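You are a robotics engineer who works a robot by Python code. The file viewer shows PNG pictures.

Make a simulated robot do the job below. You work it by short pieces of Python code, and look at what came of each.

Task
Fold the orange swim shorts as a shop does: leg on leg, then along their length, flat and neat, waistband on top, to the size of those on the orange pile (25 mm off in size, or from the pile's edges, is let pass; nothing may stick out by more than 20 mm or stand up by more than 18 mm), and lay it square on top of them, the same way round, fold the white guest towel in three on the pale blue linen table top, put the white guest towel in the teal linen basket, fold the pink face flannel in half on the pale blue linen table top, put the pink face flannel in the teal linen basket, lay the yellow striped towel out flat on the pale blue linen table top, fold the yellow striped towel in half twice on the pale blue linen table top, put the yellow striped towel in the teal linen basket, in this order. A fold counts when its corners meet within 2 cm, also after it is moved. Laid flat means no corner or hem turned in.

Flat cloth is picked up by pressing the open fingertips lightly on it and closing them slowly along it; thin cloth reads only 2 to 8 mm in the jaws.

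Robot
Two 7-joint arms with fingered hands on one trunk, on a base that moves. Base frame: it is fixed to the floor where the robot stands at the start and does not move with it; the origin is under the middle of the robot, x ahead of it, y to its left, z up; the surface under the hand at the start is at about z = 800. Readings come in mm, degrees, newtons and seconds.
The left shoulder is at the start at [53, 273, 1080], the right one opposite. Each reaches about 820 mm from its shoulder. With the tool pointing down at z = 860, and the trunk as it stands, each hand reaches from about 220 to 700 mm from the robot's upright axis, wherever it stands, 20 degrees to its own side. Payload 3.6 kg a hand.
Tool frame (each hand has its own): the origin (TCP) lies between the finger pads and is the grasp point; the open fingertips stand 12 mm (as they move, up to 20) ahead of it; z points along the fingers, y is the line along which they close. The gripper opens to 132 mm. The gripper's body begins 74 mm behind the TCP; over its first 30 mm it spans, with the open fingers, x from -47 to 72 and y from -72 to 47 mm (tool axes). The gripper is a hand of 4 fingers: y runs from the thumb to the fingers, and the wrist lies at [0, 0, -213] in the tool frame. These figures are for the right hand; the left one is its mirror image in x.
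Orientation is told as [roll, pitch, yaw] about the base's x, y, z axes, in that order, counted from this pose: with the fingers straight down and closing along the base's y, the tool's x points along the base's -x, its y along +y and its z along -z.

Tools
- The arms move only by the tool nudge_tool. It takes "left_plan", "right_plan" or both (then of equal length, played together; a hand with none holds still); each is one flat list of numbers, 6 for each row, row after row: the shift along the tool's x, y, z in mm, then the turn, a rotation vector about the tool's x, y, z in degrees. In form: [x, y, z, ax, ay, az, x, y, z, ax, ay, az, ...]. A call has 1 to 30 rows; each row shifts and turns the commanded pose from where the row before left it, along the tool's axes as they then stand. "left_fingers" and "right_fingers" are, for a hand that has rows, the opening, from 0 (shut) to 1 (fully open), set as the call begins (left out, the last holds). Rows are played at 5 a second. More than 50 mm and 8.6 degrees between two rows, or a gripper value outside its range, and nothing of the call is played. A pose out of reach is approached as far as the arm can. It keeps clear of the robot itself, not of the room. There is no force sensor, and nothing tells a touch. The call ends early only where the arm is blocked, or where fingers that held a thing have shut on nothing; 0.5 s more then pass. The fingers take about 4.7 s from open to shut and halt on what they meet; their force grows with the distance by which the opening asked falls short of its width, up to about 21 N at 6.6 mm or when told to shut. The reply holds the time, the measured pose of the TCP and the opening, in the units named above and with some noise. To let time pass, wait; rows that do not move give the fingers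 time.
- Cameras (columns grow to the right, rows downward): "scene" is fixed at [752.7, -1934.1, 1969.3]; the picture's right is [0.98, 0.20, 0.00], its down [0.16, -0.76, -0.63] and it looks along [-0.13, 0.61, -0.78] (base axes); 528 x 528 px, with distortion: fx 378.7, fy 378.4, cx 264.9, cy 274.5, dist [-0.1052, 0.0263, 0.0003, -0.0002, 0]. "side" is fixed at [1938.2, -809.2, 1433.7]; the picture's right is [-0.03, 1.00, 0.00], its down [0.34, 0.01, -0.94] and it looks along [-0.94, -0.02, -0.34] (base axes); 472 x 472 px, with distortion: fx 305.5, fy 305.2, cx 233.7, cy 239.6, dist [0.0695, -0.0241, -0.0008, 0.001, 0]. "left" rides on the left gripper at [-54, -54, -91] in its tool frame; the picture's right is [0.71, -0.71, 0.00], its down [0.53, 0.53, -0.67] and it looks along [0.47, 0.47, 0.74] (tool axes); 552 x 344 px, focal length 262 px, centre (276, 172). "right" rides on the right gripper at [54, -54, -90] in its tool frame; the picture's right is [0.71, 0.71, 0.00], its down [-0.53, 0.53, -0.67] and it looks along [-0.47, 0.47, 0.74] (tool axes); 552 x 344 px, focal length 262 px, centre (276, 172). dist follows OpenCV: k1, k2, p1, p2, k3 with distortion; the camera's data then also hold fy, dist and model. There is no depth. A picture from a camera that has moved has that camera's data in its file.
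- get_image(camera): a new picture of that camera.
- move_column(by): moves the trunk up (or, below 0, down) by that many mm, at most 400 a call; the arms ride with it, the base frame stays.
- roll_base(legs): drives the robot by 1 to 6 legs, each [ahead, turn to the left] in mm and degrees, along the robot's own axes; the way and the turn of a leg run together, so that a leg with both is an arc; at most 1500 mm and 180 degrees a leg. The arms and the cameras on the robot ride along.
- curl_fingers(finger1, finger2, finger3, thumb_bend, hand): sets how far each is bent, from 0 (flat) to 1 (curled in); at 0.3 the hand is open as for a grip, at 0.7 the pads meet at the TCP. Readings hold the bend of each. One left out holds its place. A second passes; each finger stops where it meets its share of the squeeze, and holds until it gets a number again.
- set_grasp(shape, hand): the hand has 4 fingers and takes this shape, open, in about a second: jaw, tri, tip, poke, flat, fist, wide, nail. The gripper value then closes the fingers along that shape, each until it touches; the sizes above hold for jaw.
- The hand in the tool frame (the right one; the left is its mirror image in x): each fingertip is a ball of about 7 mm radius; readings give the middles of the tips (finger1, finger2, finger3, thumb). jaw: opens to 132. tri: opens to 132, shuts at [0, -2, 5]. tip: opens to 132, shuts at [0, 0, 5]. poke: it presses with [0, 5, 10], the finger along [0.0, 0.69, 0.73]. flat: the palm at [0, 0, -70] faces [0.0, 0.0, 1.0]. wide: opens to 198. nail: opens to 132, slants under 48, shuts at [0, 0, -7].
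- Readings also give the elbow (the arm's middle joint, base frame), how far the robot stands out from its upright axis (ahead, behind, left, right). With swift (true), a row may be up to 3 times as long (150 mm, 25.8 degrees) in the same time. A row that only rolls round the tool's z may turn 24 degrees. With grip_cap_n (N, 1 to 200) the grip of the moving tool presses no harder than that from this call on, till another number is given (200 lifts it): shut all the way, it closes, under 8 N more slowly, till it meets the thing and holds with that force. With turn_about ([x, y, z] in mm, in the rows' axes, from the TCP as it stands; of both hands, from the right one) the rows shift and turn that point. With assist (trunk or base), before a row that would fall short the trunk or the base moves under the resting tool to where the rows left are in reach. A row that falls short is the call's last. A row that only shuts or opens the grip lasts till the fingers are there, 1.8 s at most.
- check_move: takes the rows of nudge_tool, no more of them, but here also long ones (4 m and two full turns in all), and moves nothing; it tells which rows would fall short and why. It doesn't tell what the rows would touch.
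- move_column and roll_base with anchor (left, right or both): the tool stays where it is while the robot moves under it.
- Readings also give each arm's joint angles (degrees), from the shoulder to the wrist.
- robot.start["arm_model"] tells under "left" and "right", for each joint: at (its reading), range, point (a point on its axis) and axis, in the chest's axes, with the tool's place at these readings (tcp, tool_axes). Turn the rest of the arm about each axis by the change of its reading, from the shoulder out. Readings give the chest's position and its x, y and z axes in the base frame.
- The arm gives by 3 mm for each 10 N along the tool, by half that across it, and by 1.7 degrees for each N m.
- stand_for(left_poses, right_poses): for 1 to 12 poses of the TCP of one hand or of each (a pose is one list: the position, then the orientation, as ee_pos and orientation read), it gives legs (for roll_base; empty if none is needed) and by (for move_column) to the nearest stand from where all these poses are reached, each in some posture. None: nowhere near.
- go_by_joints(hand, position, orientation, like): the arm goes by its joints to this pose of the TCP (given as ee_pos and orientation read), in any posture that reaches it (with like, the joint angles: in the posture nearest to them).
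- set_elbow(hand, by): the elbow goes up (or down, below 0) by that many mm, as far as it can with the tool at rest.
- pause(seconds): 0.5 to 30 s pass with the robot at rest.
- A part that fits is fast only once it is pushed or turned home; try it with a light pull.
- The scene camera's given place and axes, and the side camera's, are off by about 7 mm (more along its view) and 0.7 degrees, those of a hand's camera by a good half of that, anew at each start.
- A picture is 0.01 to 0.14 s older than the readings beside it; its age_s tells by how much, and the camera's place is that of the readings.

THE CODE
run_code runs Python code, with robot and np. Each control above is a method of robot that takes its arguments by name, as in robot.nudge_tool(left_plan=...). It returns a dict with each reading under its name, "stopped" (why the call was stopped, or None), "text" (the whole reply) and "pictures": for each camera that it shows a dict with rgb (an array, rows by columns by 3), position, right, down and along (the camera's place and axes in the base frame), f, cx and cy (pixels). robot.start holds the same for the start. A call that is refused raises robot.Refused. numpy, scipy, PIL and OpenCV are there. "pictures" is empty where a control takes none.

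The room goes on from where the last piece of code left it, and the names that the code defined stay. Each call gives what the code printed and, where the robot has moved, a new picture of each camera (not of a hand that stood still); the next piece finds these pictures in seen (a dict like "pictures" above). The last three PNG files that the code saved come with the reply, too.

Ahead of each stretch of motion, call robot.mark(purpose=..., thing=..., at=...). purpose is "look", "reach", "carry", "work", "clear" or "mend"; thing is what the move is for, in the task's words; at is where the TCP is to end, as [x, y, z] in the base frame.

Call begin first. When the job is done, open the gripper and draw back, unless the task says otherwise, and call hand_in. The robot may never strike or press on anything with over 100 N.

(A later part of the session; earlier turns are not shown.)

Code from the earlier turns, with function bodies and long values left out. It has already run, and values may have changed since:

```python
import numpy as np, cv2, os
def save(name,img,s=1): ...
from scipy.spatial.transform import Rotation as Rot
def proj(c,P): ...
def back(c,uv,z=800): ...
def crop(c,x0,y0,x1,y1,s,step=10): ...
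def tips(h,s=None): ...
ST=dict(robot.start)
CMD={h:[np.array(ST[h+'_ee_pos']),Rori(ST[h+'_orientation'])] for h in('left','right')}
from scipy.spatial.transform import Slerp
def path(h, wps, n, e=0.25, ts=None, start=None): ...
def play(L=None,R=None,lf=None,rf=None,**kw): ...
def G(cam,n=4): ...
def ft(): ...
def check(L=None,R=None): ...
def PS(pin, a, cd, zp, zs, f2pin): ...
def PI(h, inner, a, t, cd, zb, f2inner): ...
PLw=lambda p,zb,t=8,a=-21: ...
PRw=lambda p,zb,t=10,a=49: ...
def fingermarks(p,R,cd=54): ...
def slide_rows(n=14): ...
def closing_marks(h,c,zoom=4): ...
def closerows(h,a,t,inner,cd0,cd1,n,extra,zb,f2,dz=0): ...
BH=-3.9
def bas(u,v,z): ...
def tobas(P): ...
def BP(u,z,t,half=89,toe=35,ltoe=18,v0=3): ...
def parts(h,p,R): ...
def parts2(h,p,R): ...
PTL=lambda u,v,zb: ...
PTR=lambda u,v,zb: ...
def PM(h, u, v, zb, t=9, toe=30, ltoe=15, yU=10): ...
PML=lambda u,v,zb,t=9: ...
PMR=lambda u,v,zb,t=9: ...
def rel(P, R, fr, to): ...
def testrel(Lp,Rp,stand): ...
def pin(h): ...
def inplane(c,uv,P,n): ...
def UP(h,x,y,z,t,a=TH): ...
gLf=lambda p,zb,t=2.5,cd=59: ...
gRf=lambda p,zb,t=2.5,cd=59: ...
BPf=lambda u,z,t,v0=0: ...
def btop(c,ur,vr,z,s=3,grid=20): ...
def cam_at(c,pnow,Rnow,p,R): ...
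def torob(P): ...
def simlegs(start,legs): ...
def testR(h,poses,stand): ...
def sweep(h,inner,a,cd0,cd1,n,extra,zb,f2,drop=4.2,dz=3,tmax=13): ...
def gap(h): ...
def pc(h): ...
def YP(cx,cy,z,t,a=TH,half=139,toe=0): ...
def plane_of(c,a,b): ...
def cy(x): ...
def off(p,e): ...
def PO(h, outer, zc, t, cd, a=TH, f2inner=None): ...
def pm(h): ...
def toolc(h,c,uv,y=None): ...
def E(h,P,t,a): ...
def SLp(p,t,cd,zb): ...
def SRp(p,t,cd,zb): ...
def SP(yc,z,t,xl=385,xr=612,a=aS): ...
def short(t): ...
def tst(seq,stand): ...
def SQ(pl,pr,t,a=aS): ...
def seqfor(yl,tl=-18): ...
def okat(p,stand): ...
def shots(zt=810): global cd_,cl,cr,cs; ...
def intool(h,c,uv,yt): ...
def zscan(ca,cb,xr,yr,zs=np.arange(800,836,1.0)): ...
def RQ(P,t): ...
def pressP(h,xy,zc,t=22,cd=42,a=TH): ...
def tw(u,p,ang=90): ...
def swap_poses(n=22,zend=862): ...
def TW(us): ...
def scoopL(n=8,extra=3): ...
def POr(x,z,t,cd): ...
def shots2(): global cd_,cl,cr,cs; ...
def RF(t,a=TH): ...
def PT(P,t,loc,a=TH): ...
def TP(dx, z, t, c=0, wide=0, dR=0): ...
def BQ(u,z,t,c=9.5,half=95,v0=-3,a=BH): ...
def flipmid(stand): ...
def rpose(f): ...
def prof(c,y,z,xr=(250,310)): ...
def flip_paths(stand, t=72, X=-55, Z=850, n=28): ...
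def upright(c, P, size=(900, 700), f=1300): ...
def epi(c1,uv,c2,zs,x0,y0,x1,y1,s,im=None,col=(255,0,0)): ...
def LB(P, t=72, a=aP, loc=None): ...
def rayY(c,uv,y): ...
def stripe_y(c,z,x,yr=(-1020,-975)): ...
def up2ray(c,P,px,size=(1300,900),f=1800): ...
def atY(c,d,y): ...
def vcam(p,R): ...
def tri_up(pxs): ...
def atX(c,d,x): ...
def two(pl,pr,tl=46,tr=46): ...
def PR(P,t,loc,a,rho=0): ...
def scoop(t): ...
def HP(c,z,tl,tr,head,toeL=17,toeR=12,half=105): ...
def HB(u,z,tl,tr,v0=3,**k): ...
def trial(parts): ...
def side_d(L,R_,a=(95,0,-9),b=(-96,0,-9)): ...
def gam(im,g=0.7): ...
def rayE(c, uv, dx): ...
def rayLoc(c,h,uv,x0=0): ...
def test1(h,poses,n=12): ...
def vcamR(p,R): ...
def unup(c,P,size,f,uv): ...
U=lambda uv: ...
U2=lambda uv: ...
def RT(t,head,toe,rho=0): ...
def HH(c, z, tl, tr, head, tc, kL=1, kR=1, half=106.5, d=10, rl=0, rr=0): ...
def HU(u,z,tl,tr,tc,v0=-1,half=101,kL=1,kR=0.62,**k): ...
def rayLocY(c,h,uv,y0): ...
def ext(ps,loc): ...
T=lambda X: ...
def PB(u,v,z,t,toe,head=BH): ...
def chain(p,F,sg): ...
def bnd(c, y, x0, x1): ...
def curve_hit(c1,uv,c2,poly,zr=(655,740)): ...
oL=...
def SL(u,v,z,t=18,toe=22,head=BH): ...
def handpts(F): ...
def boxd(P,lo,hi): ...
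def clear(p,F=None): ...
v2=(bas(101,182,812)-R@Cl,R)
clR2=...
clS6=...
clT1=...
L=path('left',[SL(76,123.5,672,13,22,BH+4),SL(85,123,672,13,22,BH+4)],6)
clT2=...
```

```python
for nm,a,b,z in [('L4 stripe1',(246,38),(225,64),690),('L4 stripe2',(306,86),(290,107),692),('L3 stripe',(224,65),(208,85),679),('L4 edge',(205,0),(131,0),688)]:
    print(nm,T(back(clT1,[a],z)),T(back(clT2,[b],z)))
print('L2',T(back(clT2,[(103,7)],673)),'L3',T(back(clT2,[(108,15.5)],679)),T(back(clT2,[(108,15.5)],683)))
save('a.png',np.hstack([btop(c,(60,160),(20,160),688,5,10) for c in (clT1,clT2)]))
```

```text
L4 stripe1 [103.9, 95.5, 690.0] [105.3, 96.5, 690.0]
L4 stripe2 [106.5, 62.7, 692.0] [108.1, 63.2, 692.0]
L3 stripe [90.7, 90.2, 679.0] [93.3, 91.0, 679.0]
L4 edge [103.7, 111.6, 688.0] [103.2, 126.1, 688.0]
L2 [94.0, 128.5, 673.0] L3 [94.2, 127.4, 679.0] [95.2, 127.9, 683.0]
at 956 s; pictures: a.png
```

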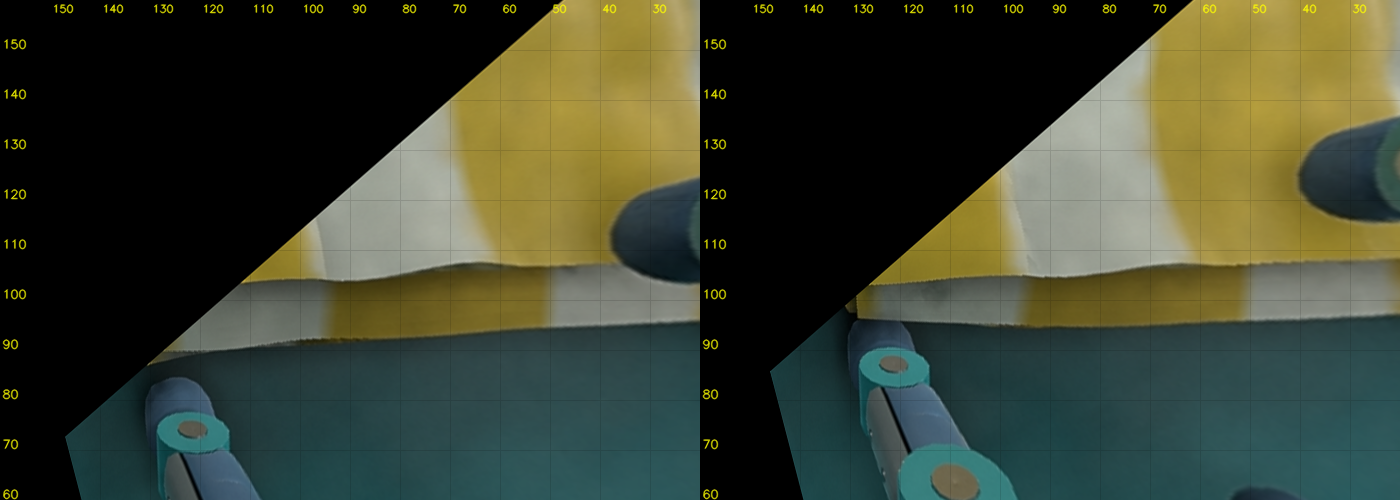

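```python
robot.mark(purpose='work',thing='yellow striped towel',at=list(map(float,SL(89,123,672,13,22,BH+4)[0])))
L=path('left',[SL(89,123,672,13,22,BH+4)],3)
if check(L):
    play(L)
    print([T(x) for x in tips('left',ST)])
    clT3=G('left')
    robot.mark(purpose='clear',thing='yellow striped towel',at=list(map(float,SL(76,123,675,13,22,BH+4)[0])))
    L=path('left',[SL(82,123,672.3,13,22,BH+4),SL(76,123,675,13,22,BH+4)],6)
    play(L)
    clT4=G('left')
    save('a.png',np.hstack([btop(c,(60,160),(50,160),682,4,10) for c in (clT1,clT3,clT4)]))
    save('b.png',gam(np.vstack([crop(clT3,50,0,350,110,4),crop(clT4,50,0,350,110,4)]),.8))
```

```text
left n 3 max step 1.4 0.0
every row is in reach
[[89.8, 122.9, 672.6], [60.3, 47.5, 691.9], [83.9, -35.1, 749.3], [126.3, 52.6, 708.1]]
at 958 s; pictures: scene, left, side, a.png, b.png
```

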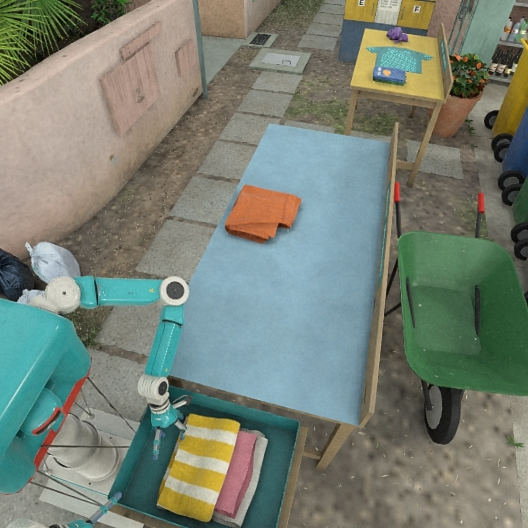

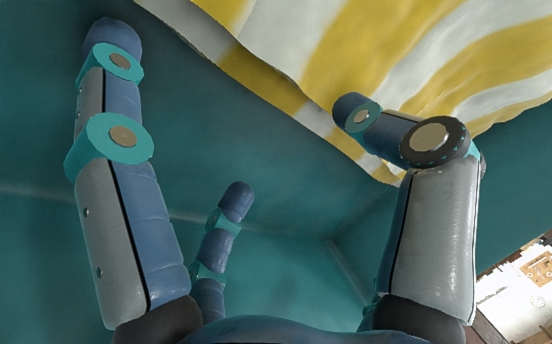

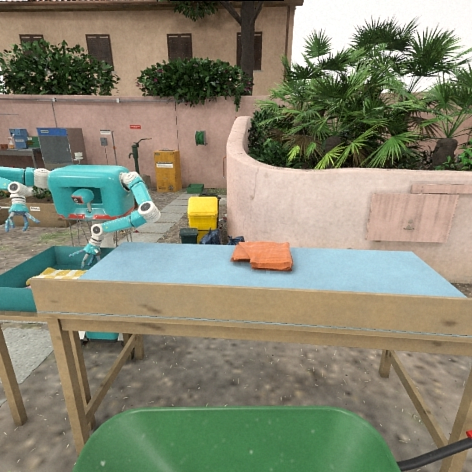

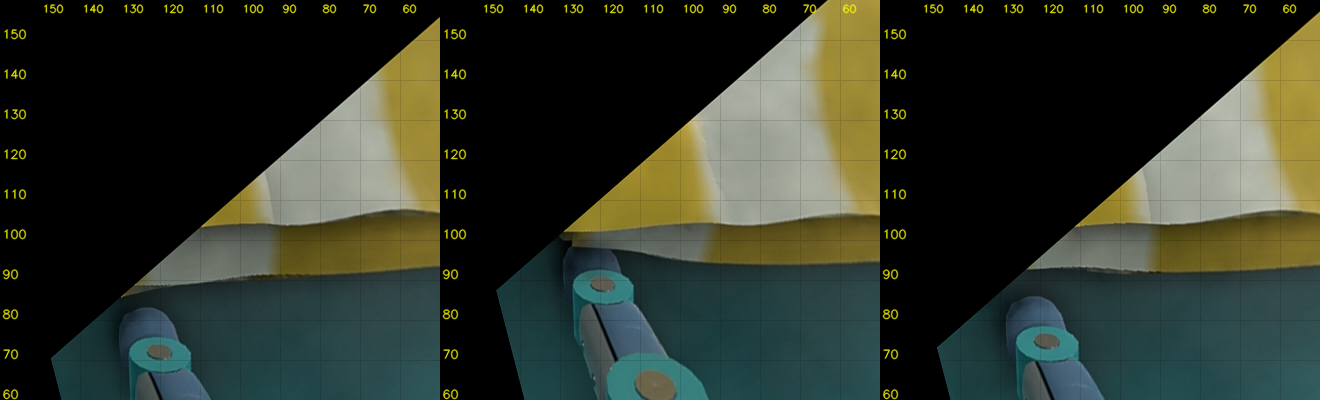

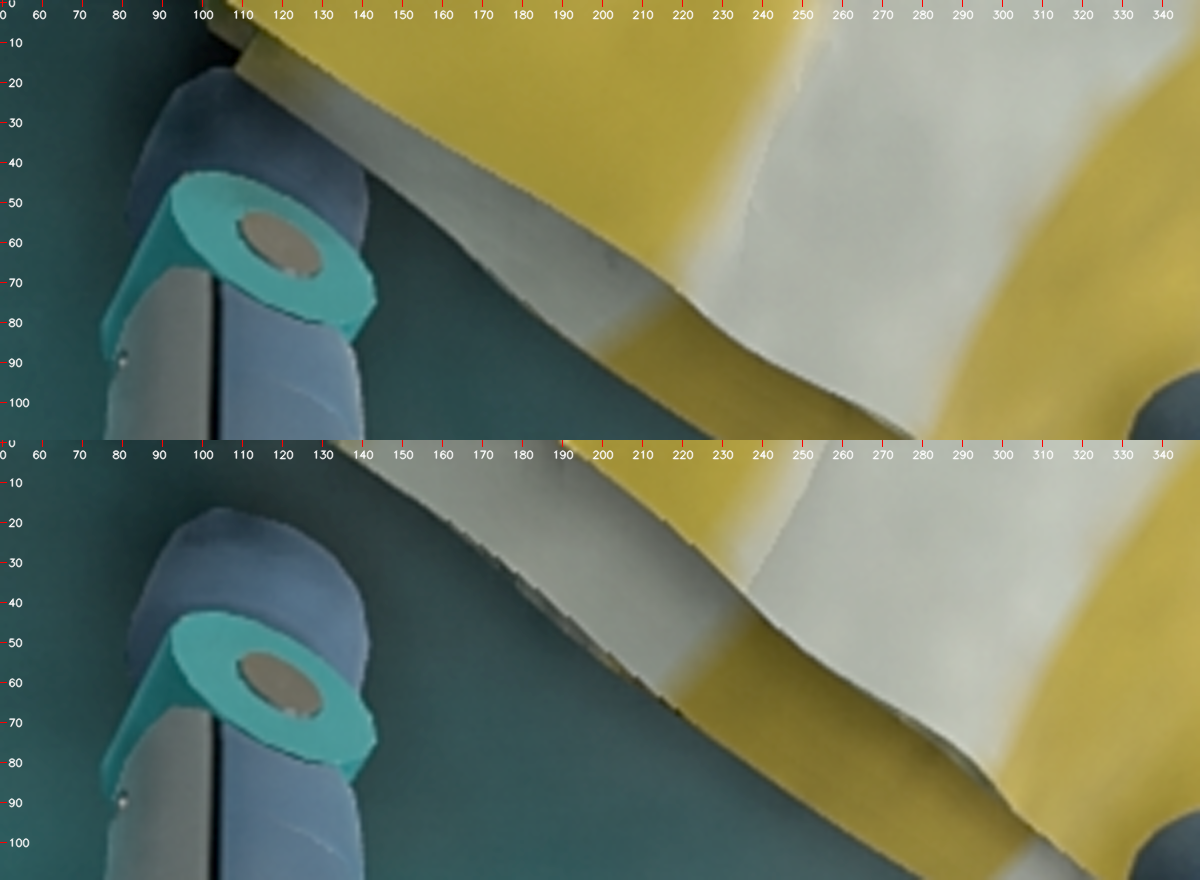

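```python
robot.mark(purpose='clear',thing='yellow striped towel',at=list(map(float,v2[0])))
mid=SL(73,128,702,13,18,BH+14)
L=path('left',[mid,v2],14)
for p in L[::2]+[L[-1]]:print(T(p[0]+p[1]@oL),clear(p))
print(check(L))
```

```text
[75.6, 123.5, 679.3] {'near': 7.8, 'left': 19.8, 'right': 142.7, 'table': 41.5, 'pack': 7.4, 'floor': 8.3}
[73.9, 126.2, 696.5] {'near': 13.2, 'left': 27.6, 'right': 143.5, 'table': 41.1, 'pack': 10.3, 'floor': 25.5}
[72.1, 129.5, 702.9] {'near': 21.6, 'left': 30.1, 'right': 147.9, 'table': 39.7, 'pack': 14.8, 'floor': 31.9}
[70.4, 134.1, 704.9] {'near': 31.5, 'left': 28.1, 'right': 157.2, 'table': 34.8, 'pack': 17.2, 'floor': 33.9}
[69.5, 140.4, 706.9] {'near': 41.7, 'left': 26.1, 'right': 170.9, 'table': 28.7, 'pack': 19.1, 'floor': 35.9}
[69.6, 148.1, 708.7] {'near': 51.4, 'left': 23.9, 'right': 188.8, 'table': 21.9, 'pack': 17.6, 'floor': 37.7}
[70.5, 155.5, 710.0] {'near': 60.4, 'left': 16.5, 'right': 206.4, 'table': 16.4, 'pack': 17.0, 'floor': 39.0}
[70.9, 157.4, 710.2] {'near': 61.8, 'left': 14.6, 'right': 210.9, 'table': 15.1, 'pack': 16.8, 'floor': 39.2}
left n 14 max step 8.8 3.7
every row is in reach
True
at 958 s; pictures: scene, side
```

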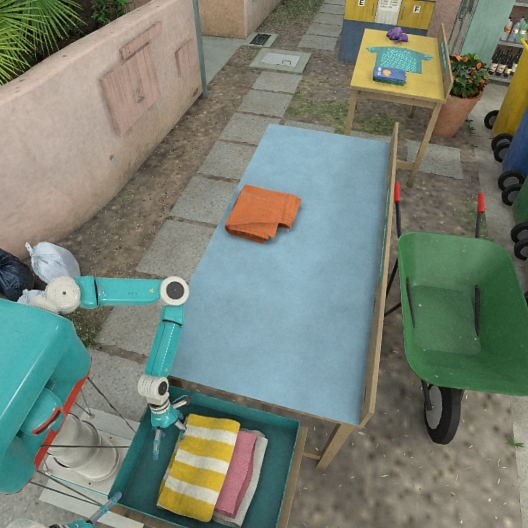

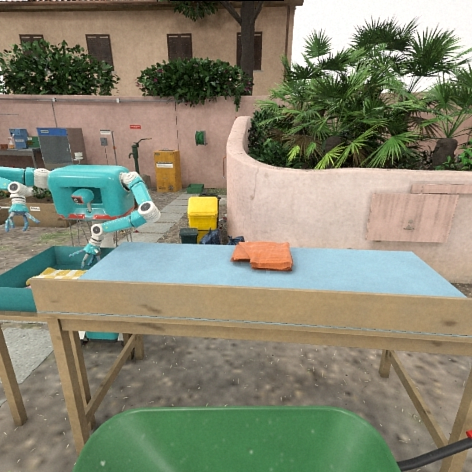

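```python
play(L)
clU2=G('left')
print(T(clU2['position']),T(clR2['position']))
save('a.png',gam(clU2['rgb'],.75),2.2)
save('b.png',gam(np.vstack([crop(clR2,170,20,330,100,8),crop(clU2,170,20,330,100,8)]),.7))
```

```text
[101.1, 181.9, 812.8] [101.7, 181.8, 812.1]
at 962 s; pictures: scene, left, side, a.png, b.png
```

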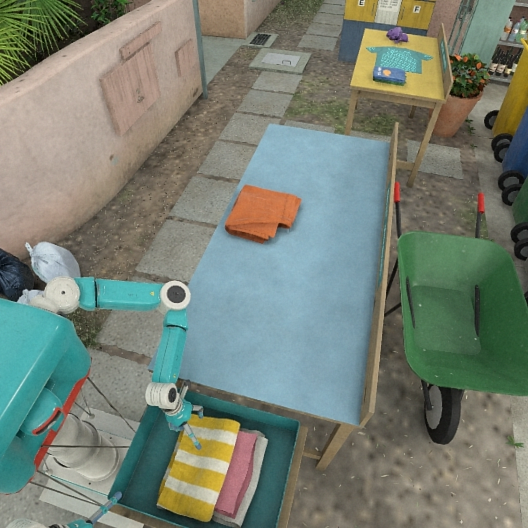

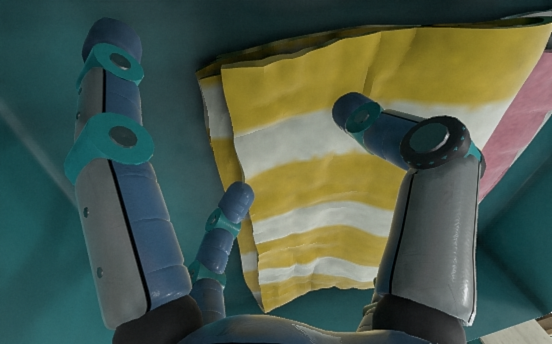

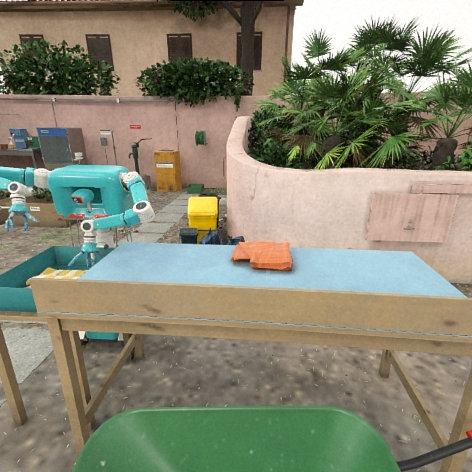

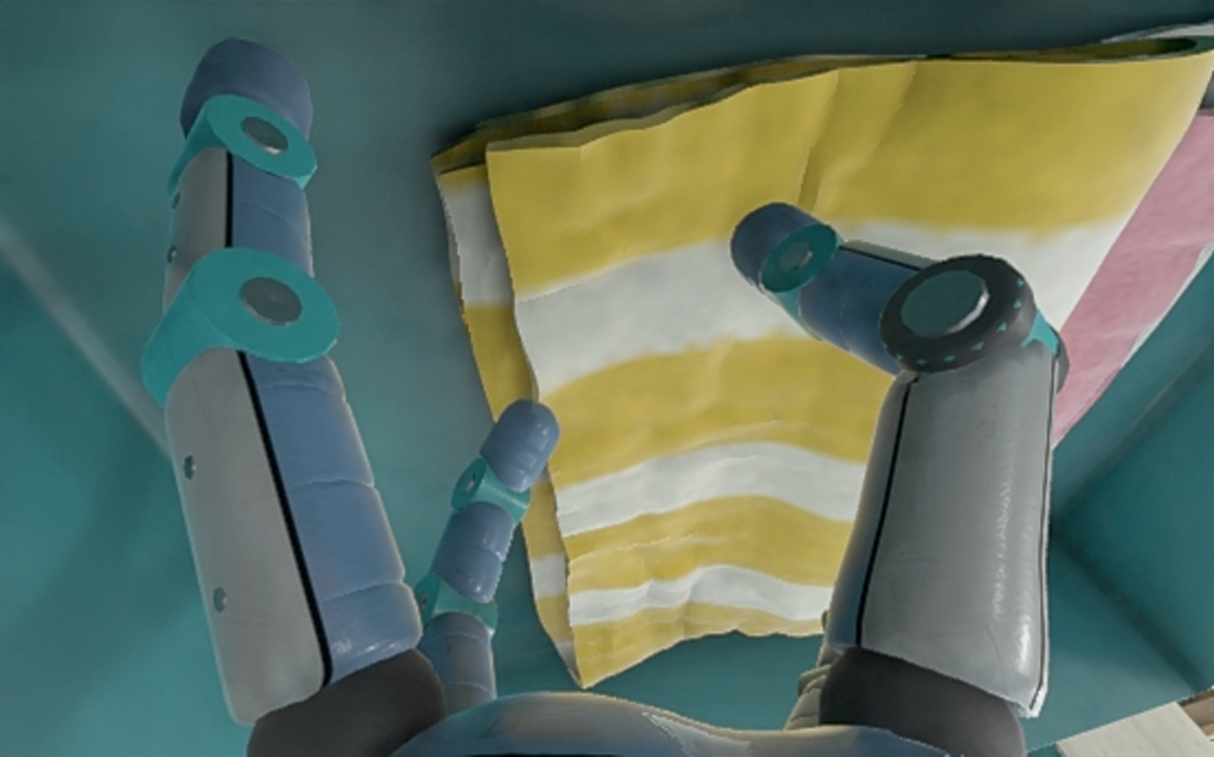

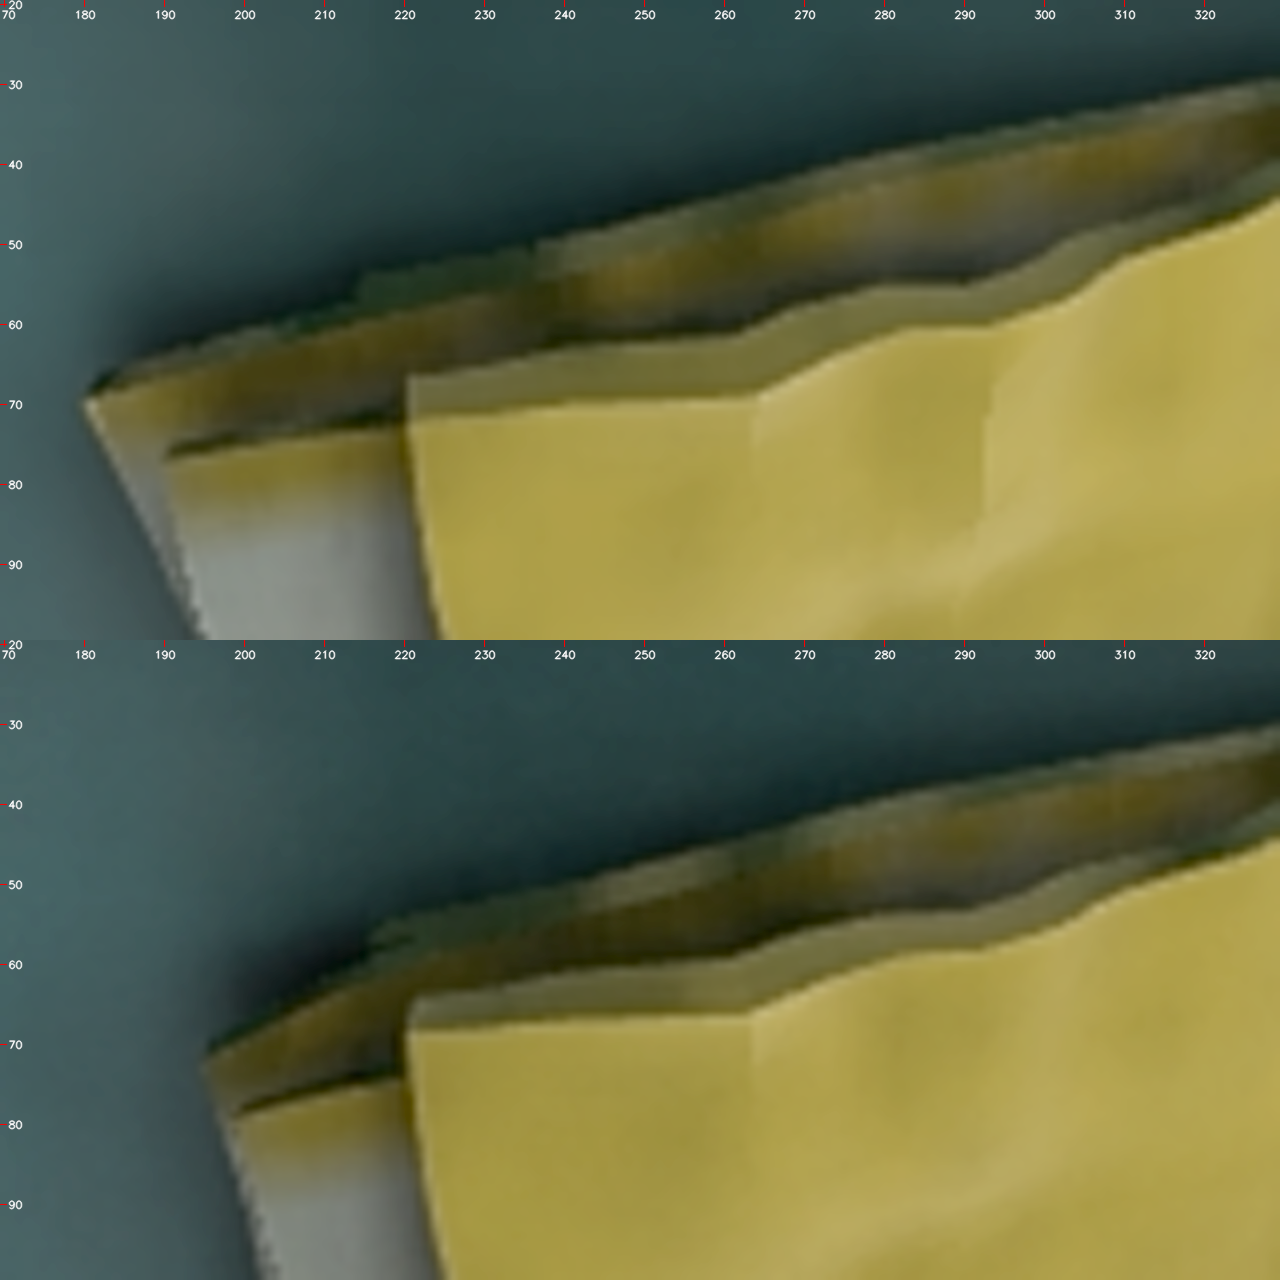

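```python
Cn={}
for nm,px,zs in [('L1',(215.5,55),(667,)),('L2',(195,72),(673,671,677)),('L3',(198.5,79),(679,683)),('L4',(221,67),(692,688,696))]:
    for z in zs:print(nm,T(back(clU2,[px],z)))
    Cn[nm]=tobas(back(clU2,[px],zs[0]))
import itertools
for a,b in itertools.combinations(Cn,2):print(a,b,round(float(np.linalg.norm((Cn[a]-Cn[b])[:2])),1),round(float(np.linalg.norm(Cn[a]-Cn[b])),1))
cs=G('scene')
save('a.png',btop(cs,(60,420),(-200,200),685,2.8,20))
```

```text
L1 [105.1, 136.0, 667.0]
L2 [93.3, 130.7, 673.0]
L2 [93.2, 129.9, 671.0]
L2 [93.6, 132.1, 677.0]
L3 [94.6, 129.3, 679.0]
L3 [94.8, 130.8, 683.0]
L4 [105.9, 138.6, 692.0]
L4 [106.1, 137.2, 688.0]
L4 [105.8, 140.1, 696.0]
L1 L2 12.9 14.2
L1 L3 12.5 17.3
L1 L4 2.7 25.1
L2 L3 1.9 6.3
L2 L4 14.9 24.1
L3 L4 14.7 19.6
at 962 s; pictures: a.png
```

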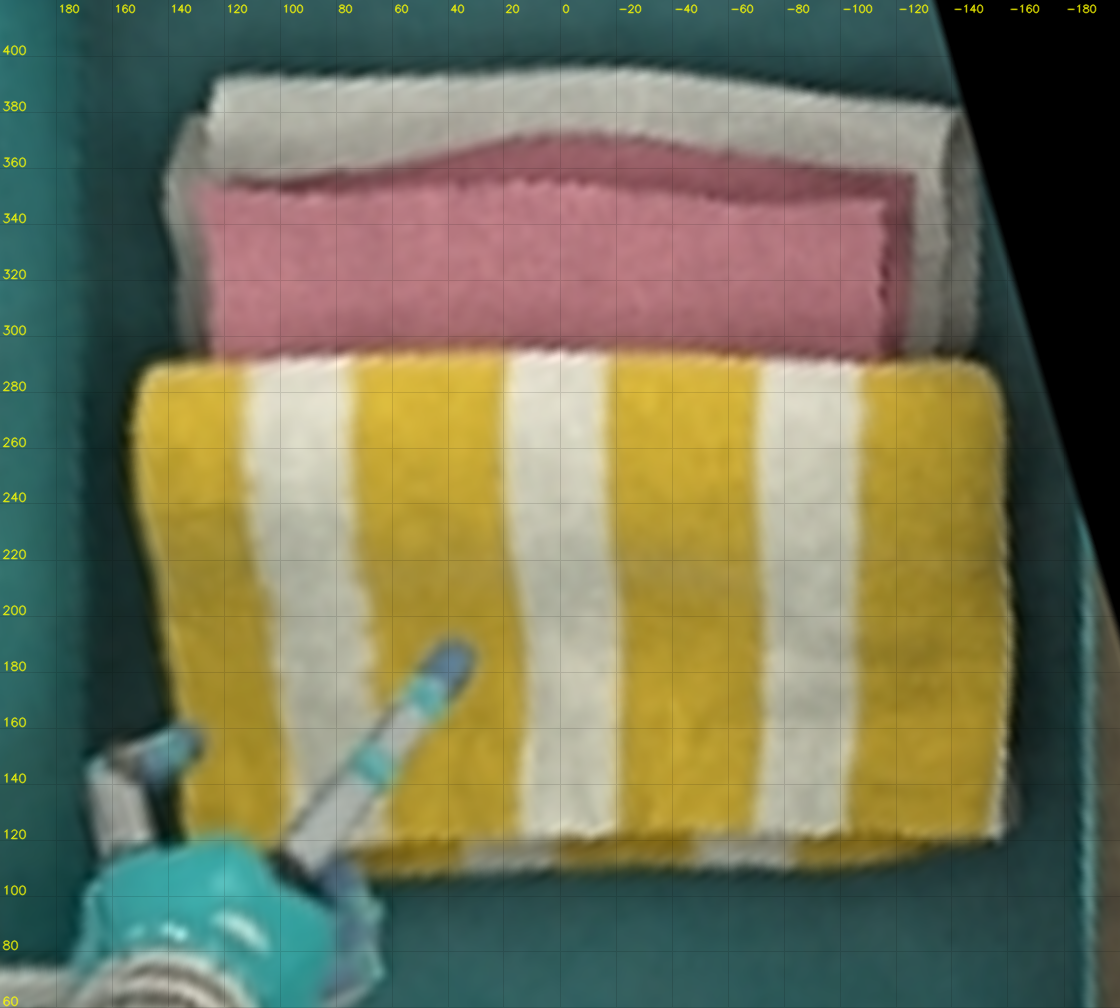

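```python
Rend=RT(15,BH+15,8)
endp=(bas(70,70,935),Rend)
robot.mark(purpose='clear',thing='teal linen basket',at=list(map(float,endp[0])))
Rm=Slerp([0,1],Rot.from_matrix(np.array([v2[1],Rend])))(0.2).as_matrix()
L=path('left',[(bas(118,76,775),Rm),endp],16,e=0.15)
Rr=[(CMD['right'][0].copy(),CMD['right'][1].copy()) for _ in L]
for p in L[:8]+[L[-1]]:print(T(p[0]),clear(p))
if check(L,Rr):
    play(L,Rr,lf=1,rf=1)
    print({k:v for k,v in ST.items() if 'open' in k or 'bend' in k or 'ee_pos' in k})
    cs=G('scene');clV=G('left');crV=G('right')
    save('a.png',btop(cs,(40,440),(-200,200),685,2.6,20))
    save('b.png',crop(cs,205,165,325,260,9))
```

```text
[122.9, 97.7, 732.5] {'near': 62.0, 'left': 18.0, 'right': 205.9, 'table': 22.4, 'pack': 22.7, 'floor': 45.2}
[122.1, 89.5, 743.9] {'near': 62.2, 'left': 24.8, 'right': 196.1, 'table': 36.5, 'pack': 33.8, 'floor': 56.8}
[120.7, 81.4, 757.2] {'near': 62.3, 'left': 31.5, 'right': 186.2, 'table': 52.2, 'pack': 45.8, 'floor': 70.1}
[118.7, 76.5, 770.8] {'near': 62.1, 'left': 35.0, 'right': 180.4, 'table': 60.7, 'pack': 58.8, 'floor': 83.7}
[116.2, 75.5, 784.6] {'near': 62.1, 'left': 34.3, 'right': 179.1, 'table': 58.3, 'pack': 72.1, 'floor': 97.7}
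[113.3, 74.8, 798.5] {'near': 62.2, 'left': 33.4, 'right': 179.2, 'table': 57.3, 'pack': 84.9, 'floor': 111.7}
[110.1, 74.2, 812.5] {'near': 63.4, 'left': 35.6, 'right': 180.5, 'table': 56.3, 'pack': 98.4, 'floor': 125.9}
[106.5, 73.6, 826.7] {'near': 67.1, 'left': 42.1, 'right': 183.0, 'table': 56.7, 'pack': 112.5, 'floor': 140.3}
[70.0, 70.0, 935.0] {'near': 139.5, 'left': 137.1, 'right': 233.7, 'table': 128.3, 'pack': 225.8, 'floor': 250.6}
left n 16 max step 16.1 2.2
right n 16 max step 0.0 0.0
every row is in reach
{'left_ee_pos': [382.3, -1638.5, 934.1], 'left_bend': [0.06, 0.3, 0.06, 0.31], 'right_ee_pos': [388.2, -1981.1, 918.6], 'right_bend': [0.04, 0.3, 0.05, 0.3]}
at 966 s; pictures: scene, right, left, side, a.png, b.png
```

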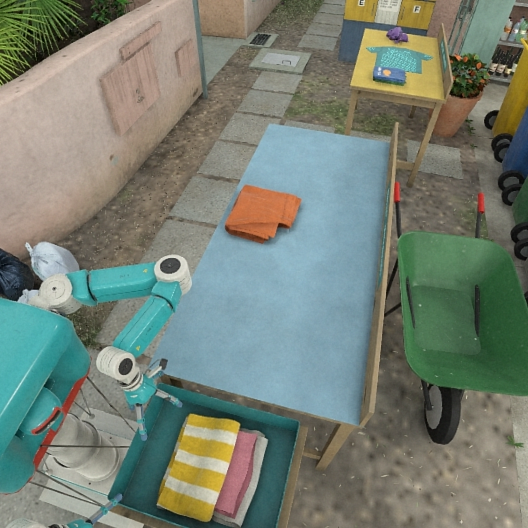

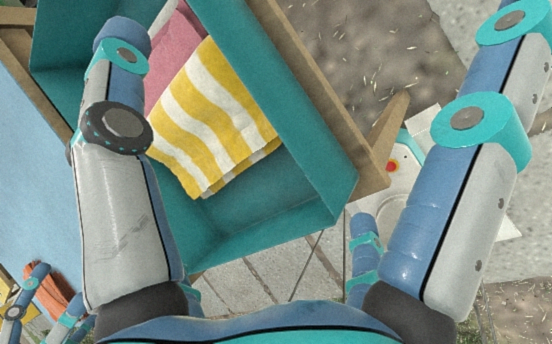

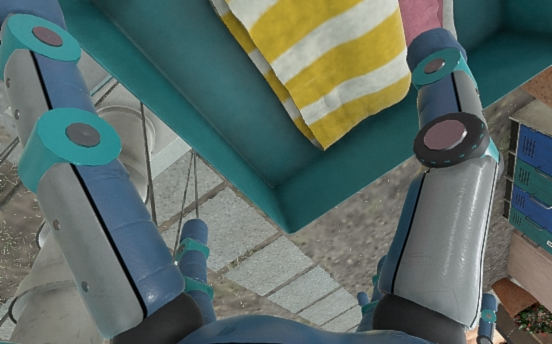

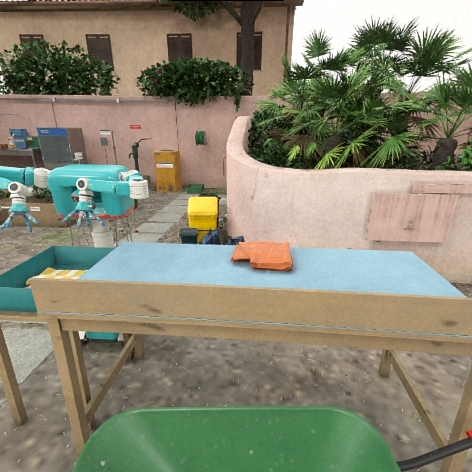

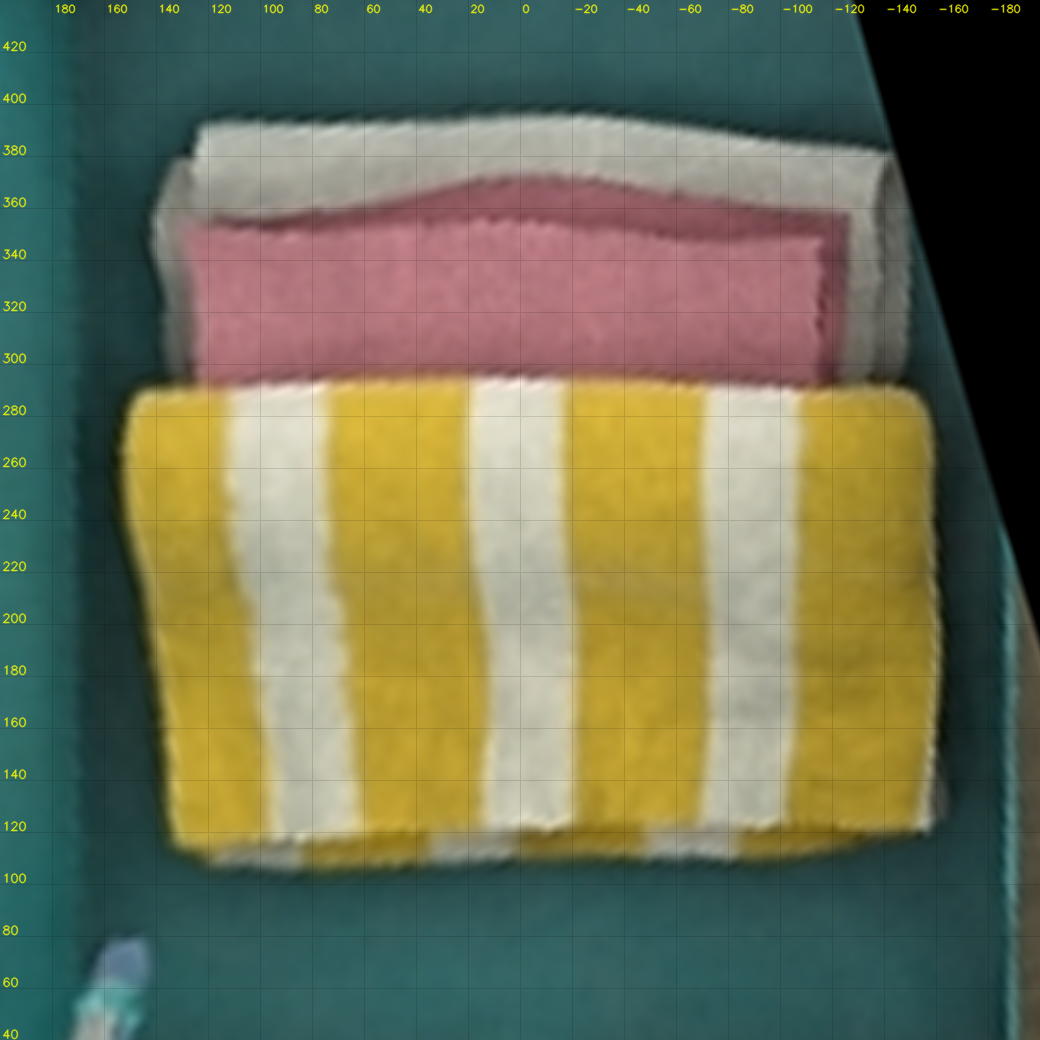

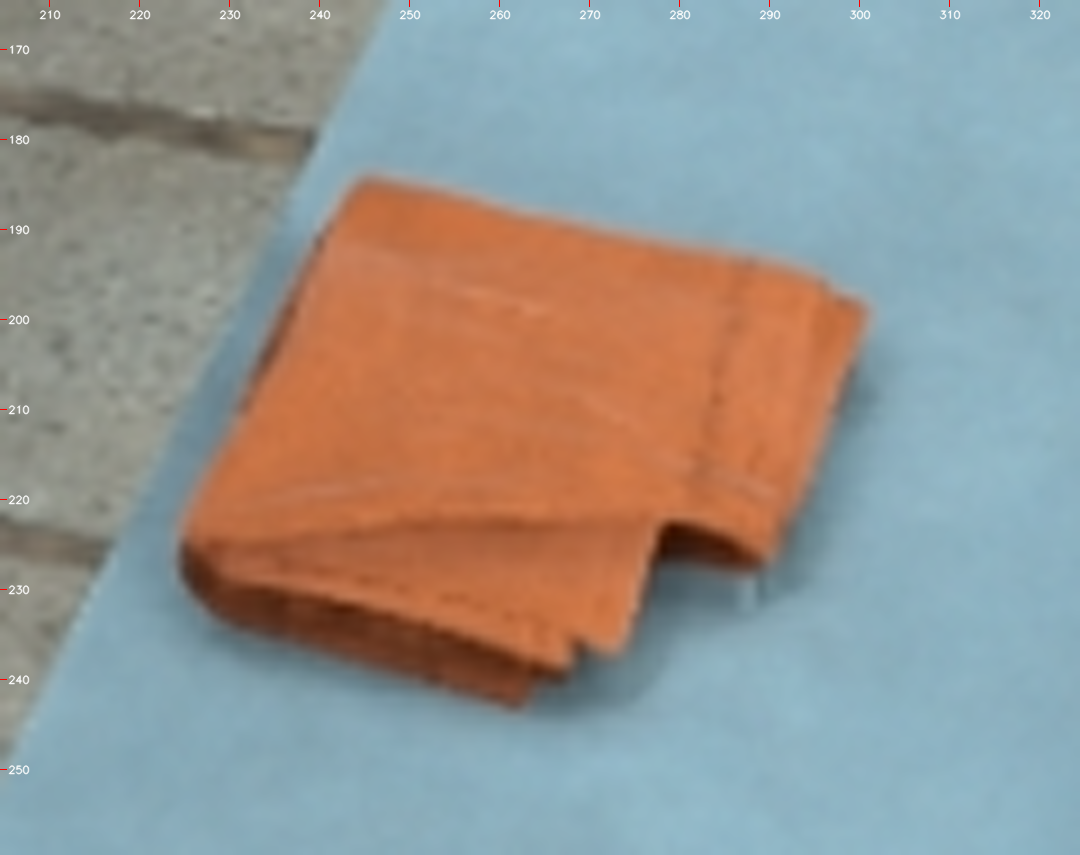

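Request:
hand_in()

```text
Handed in.
```

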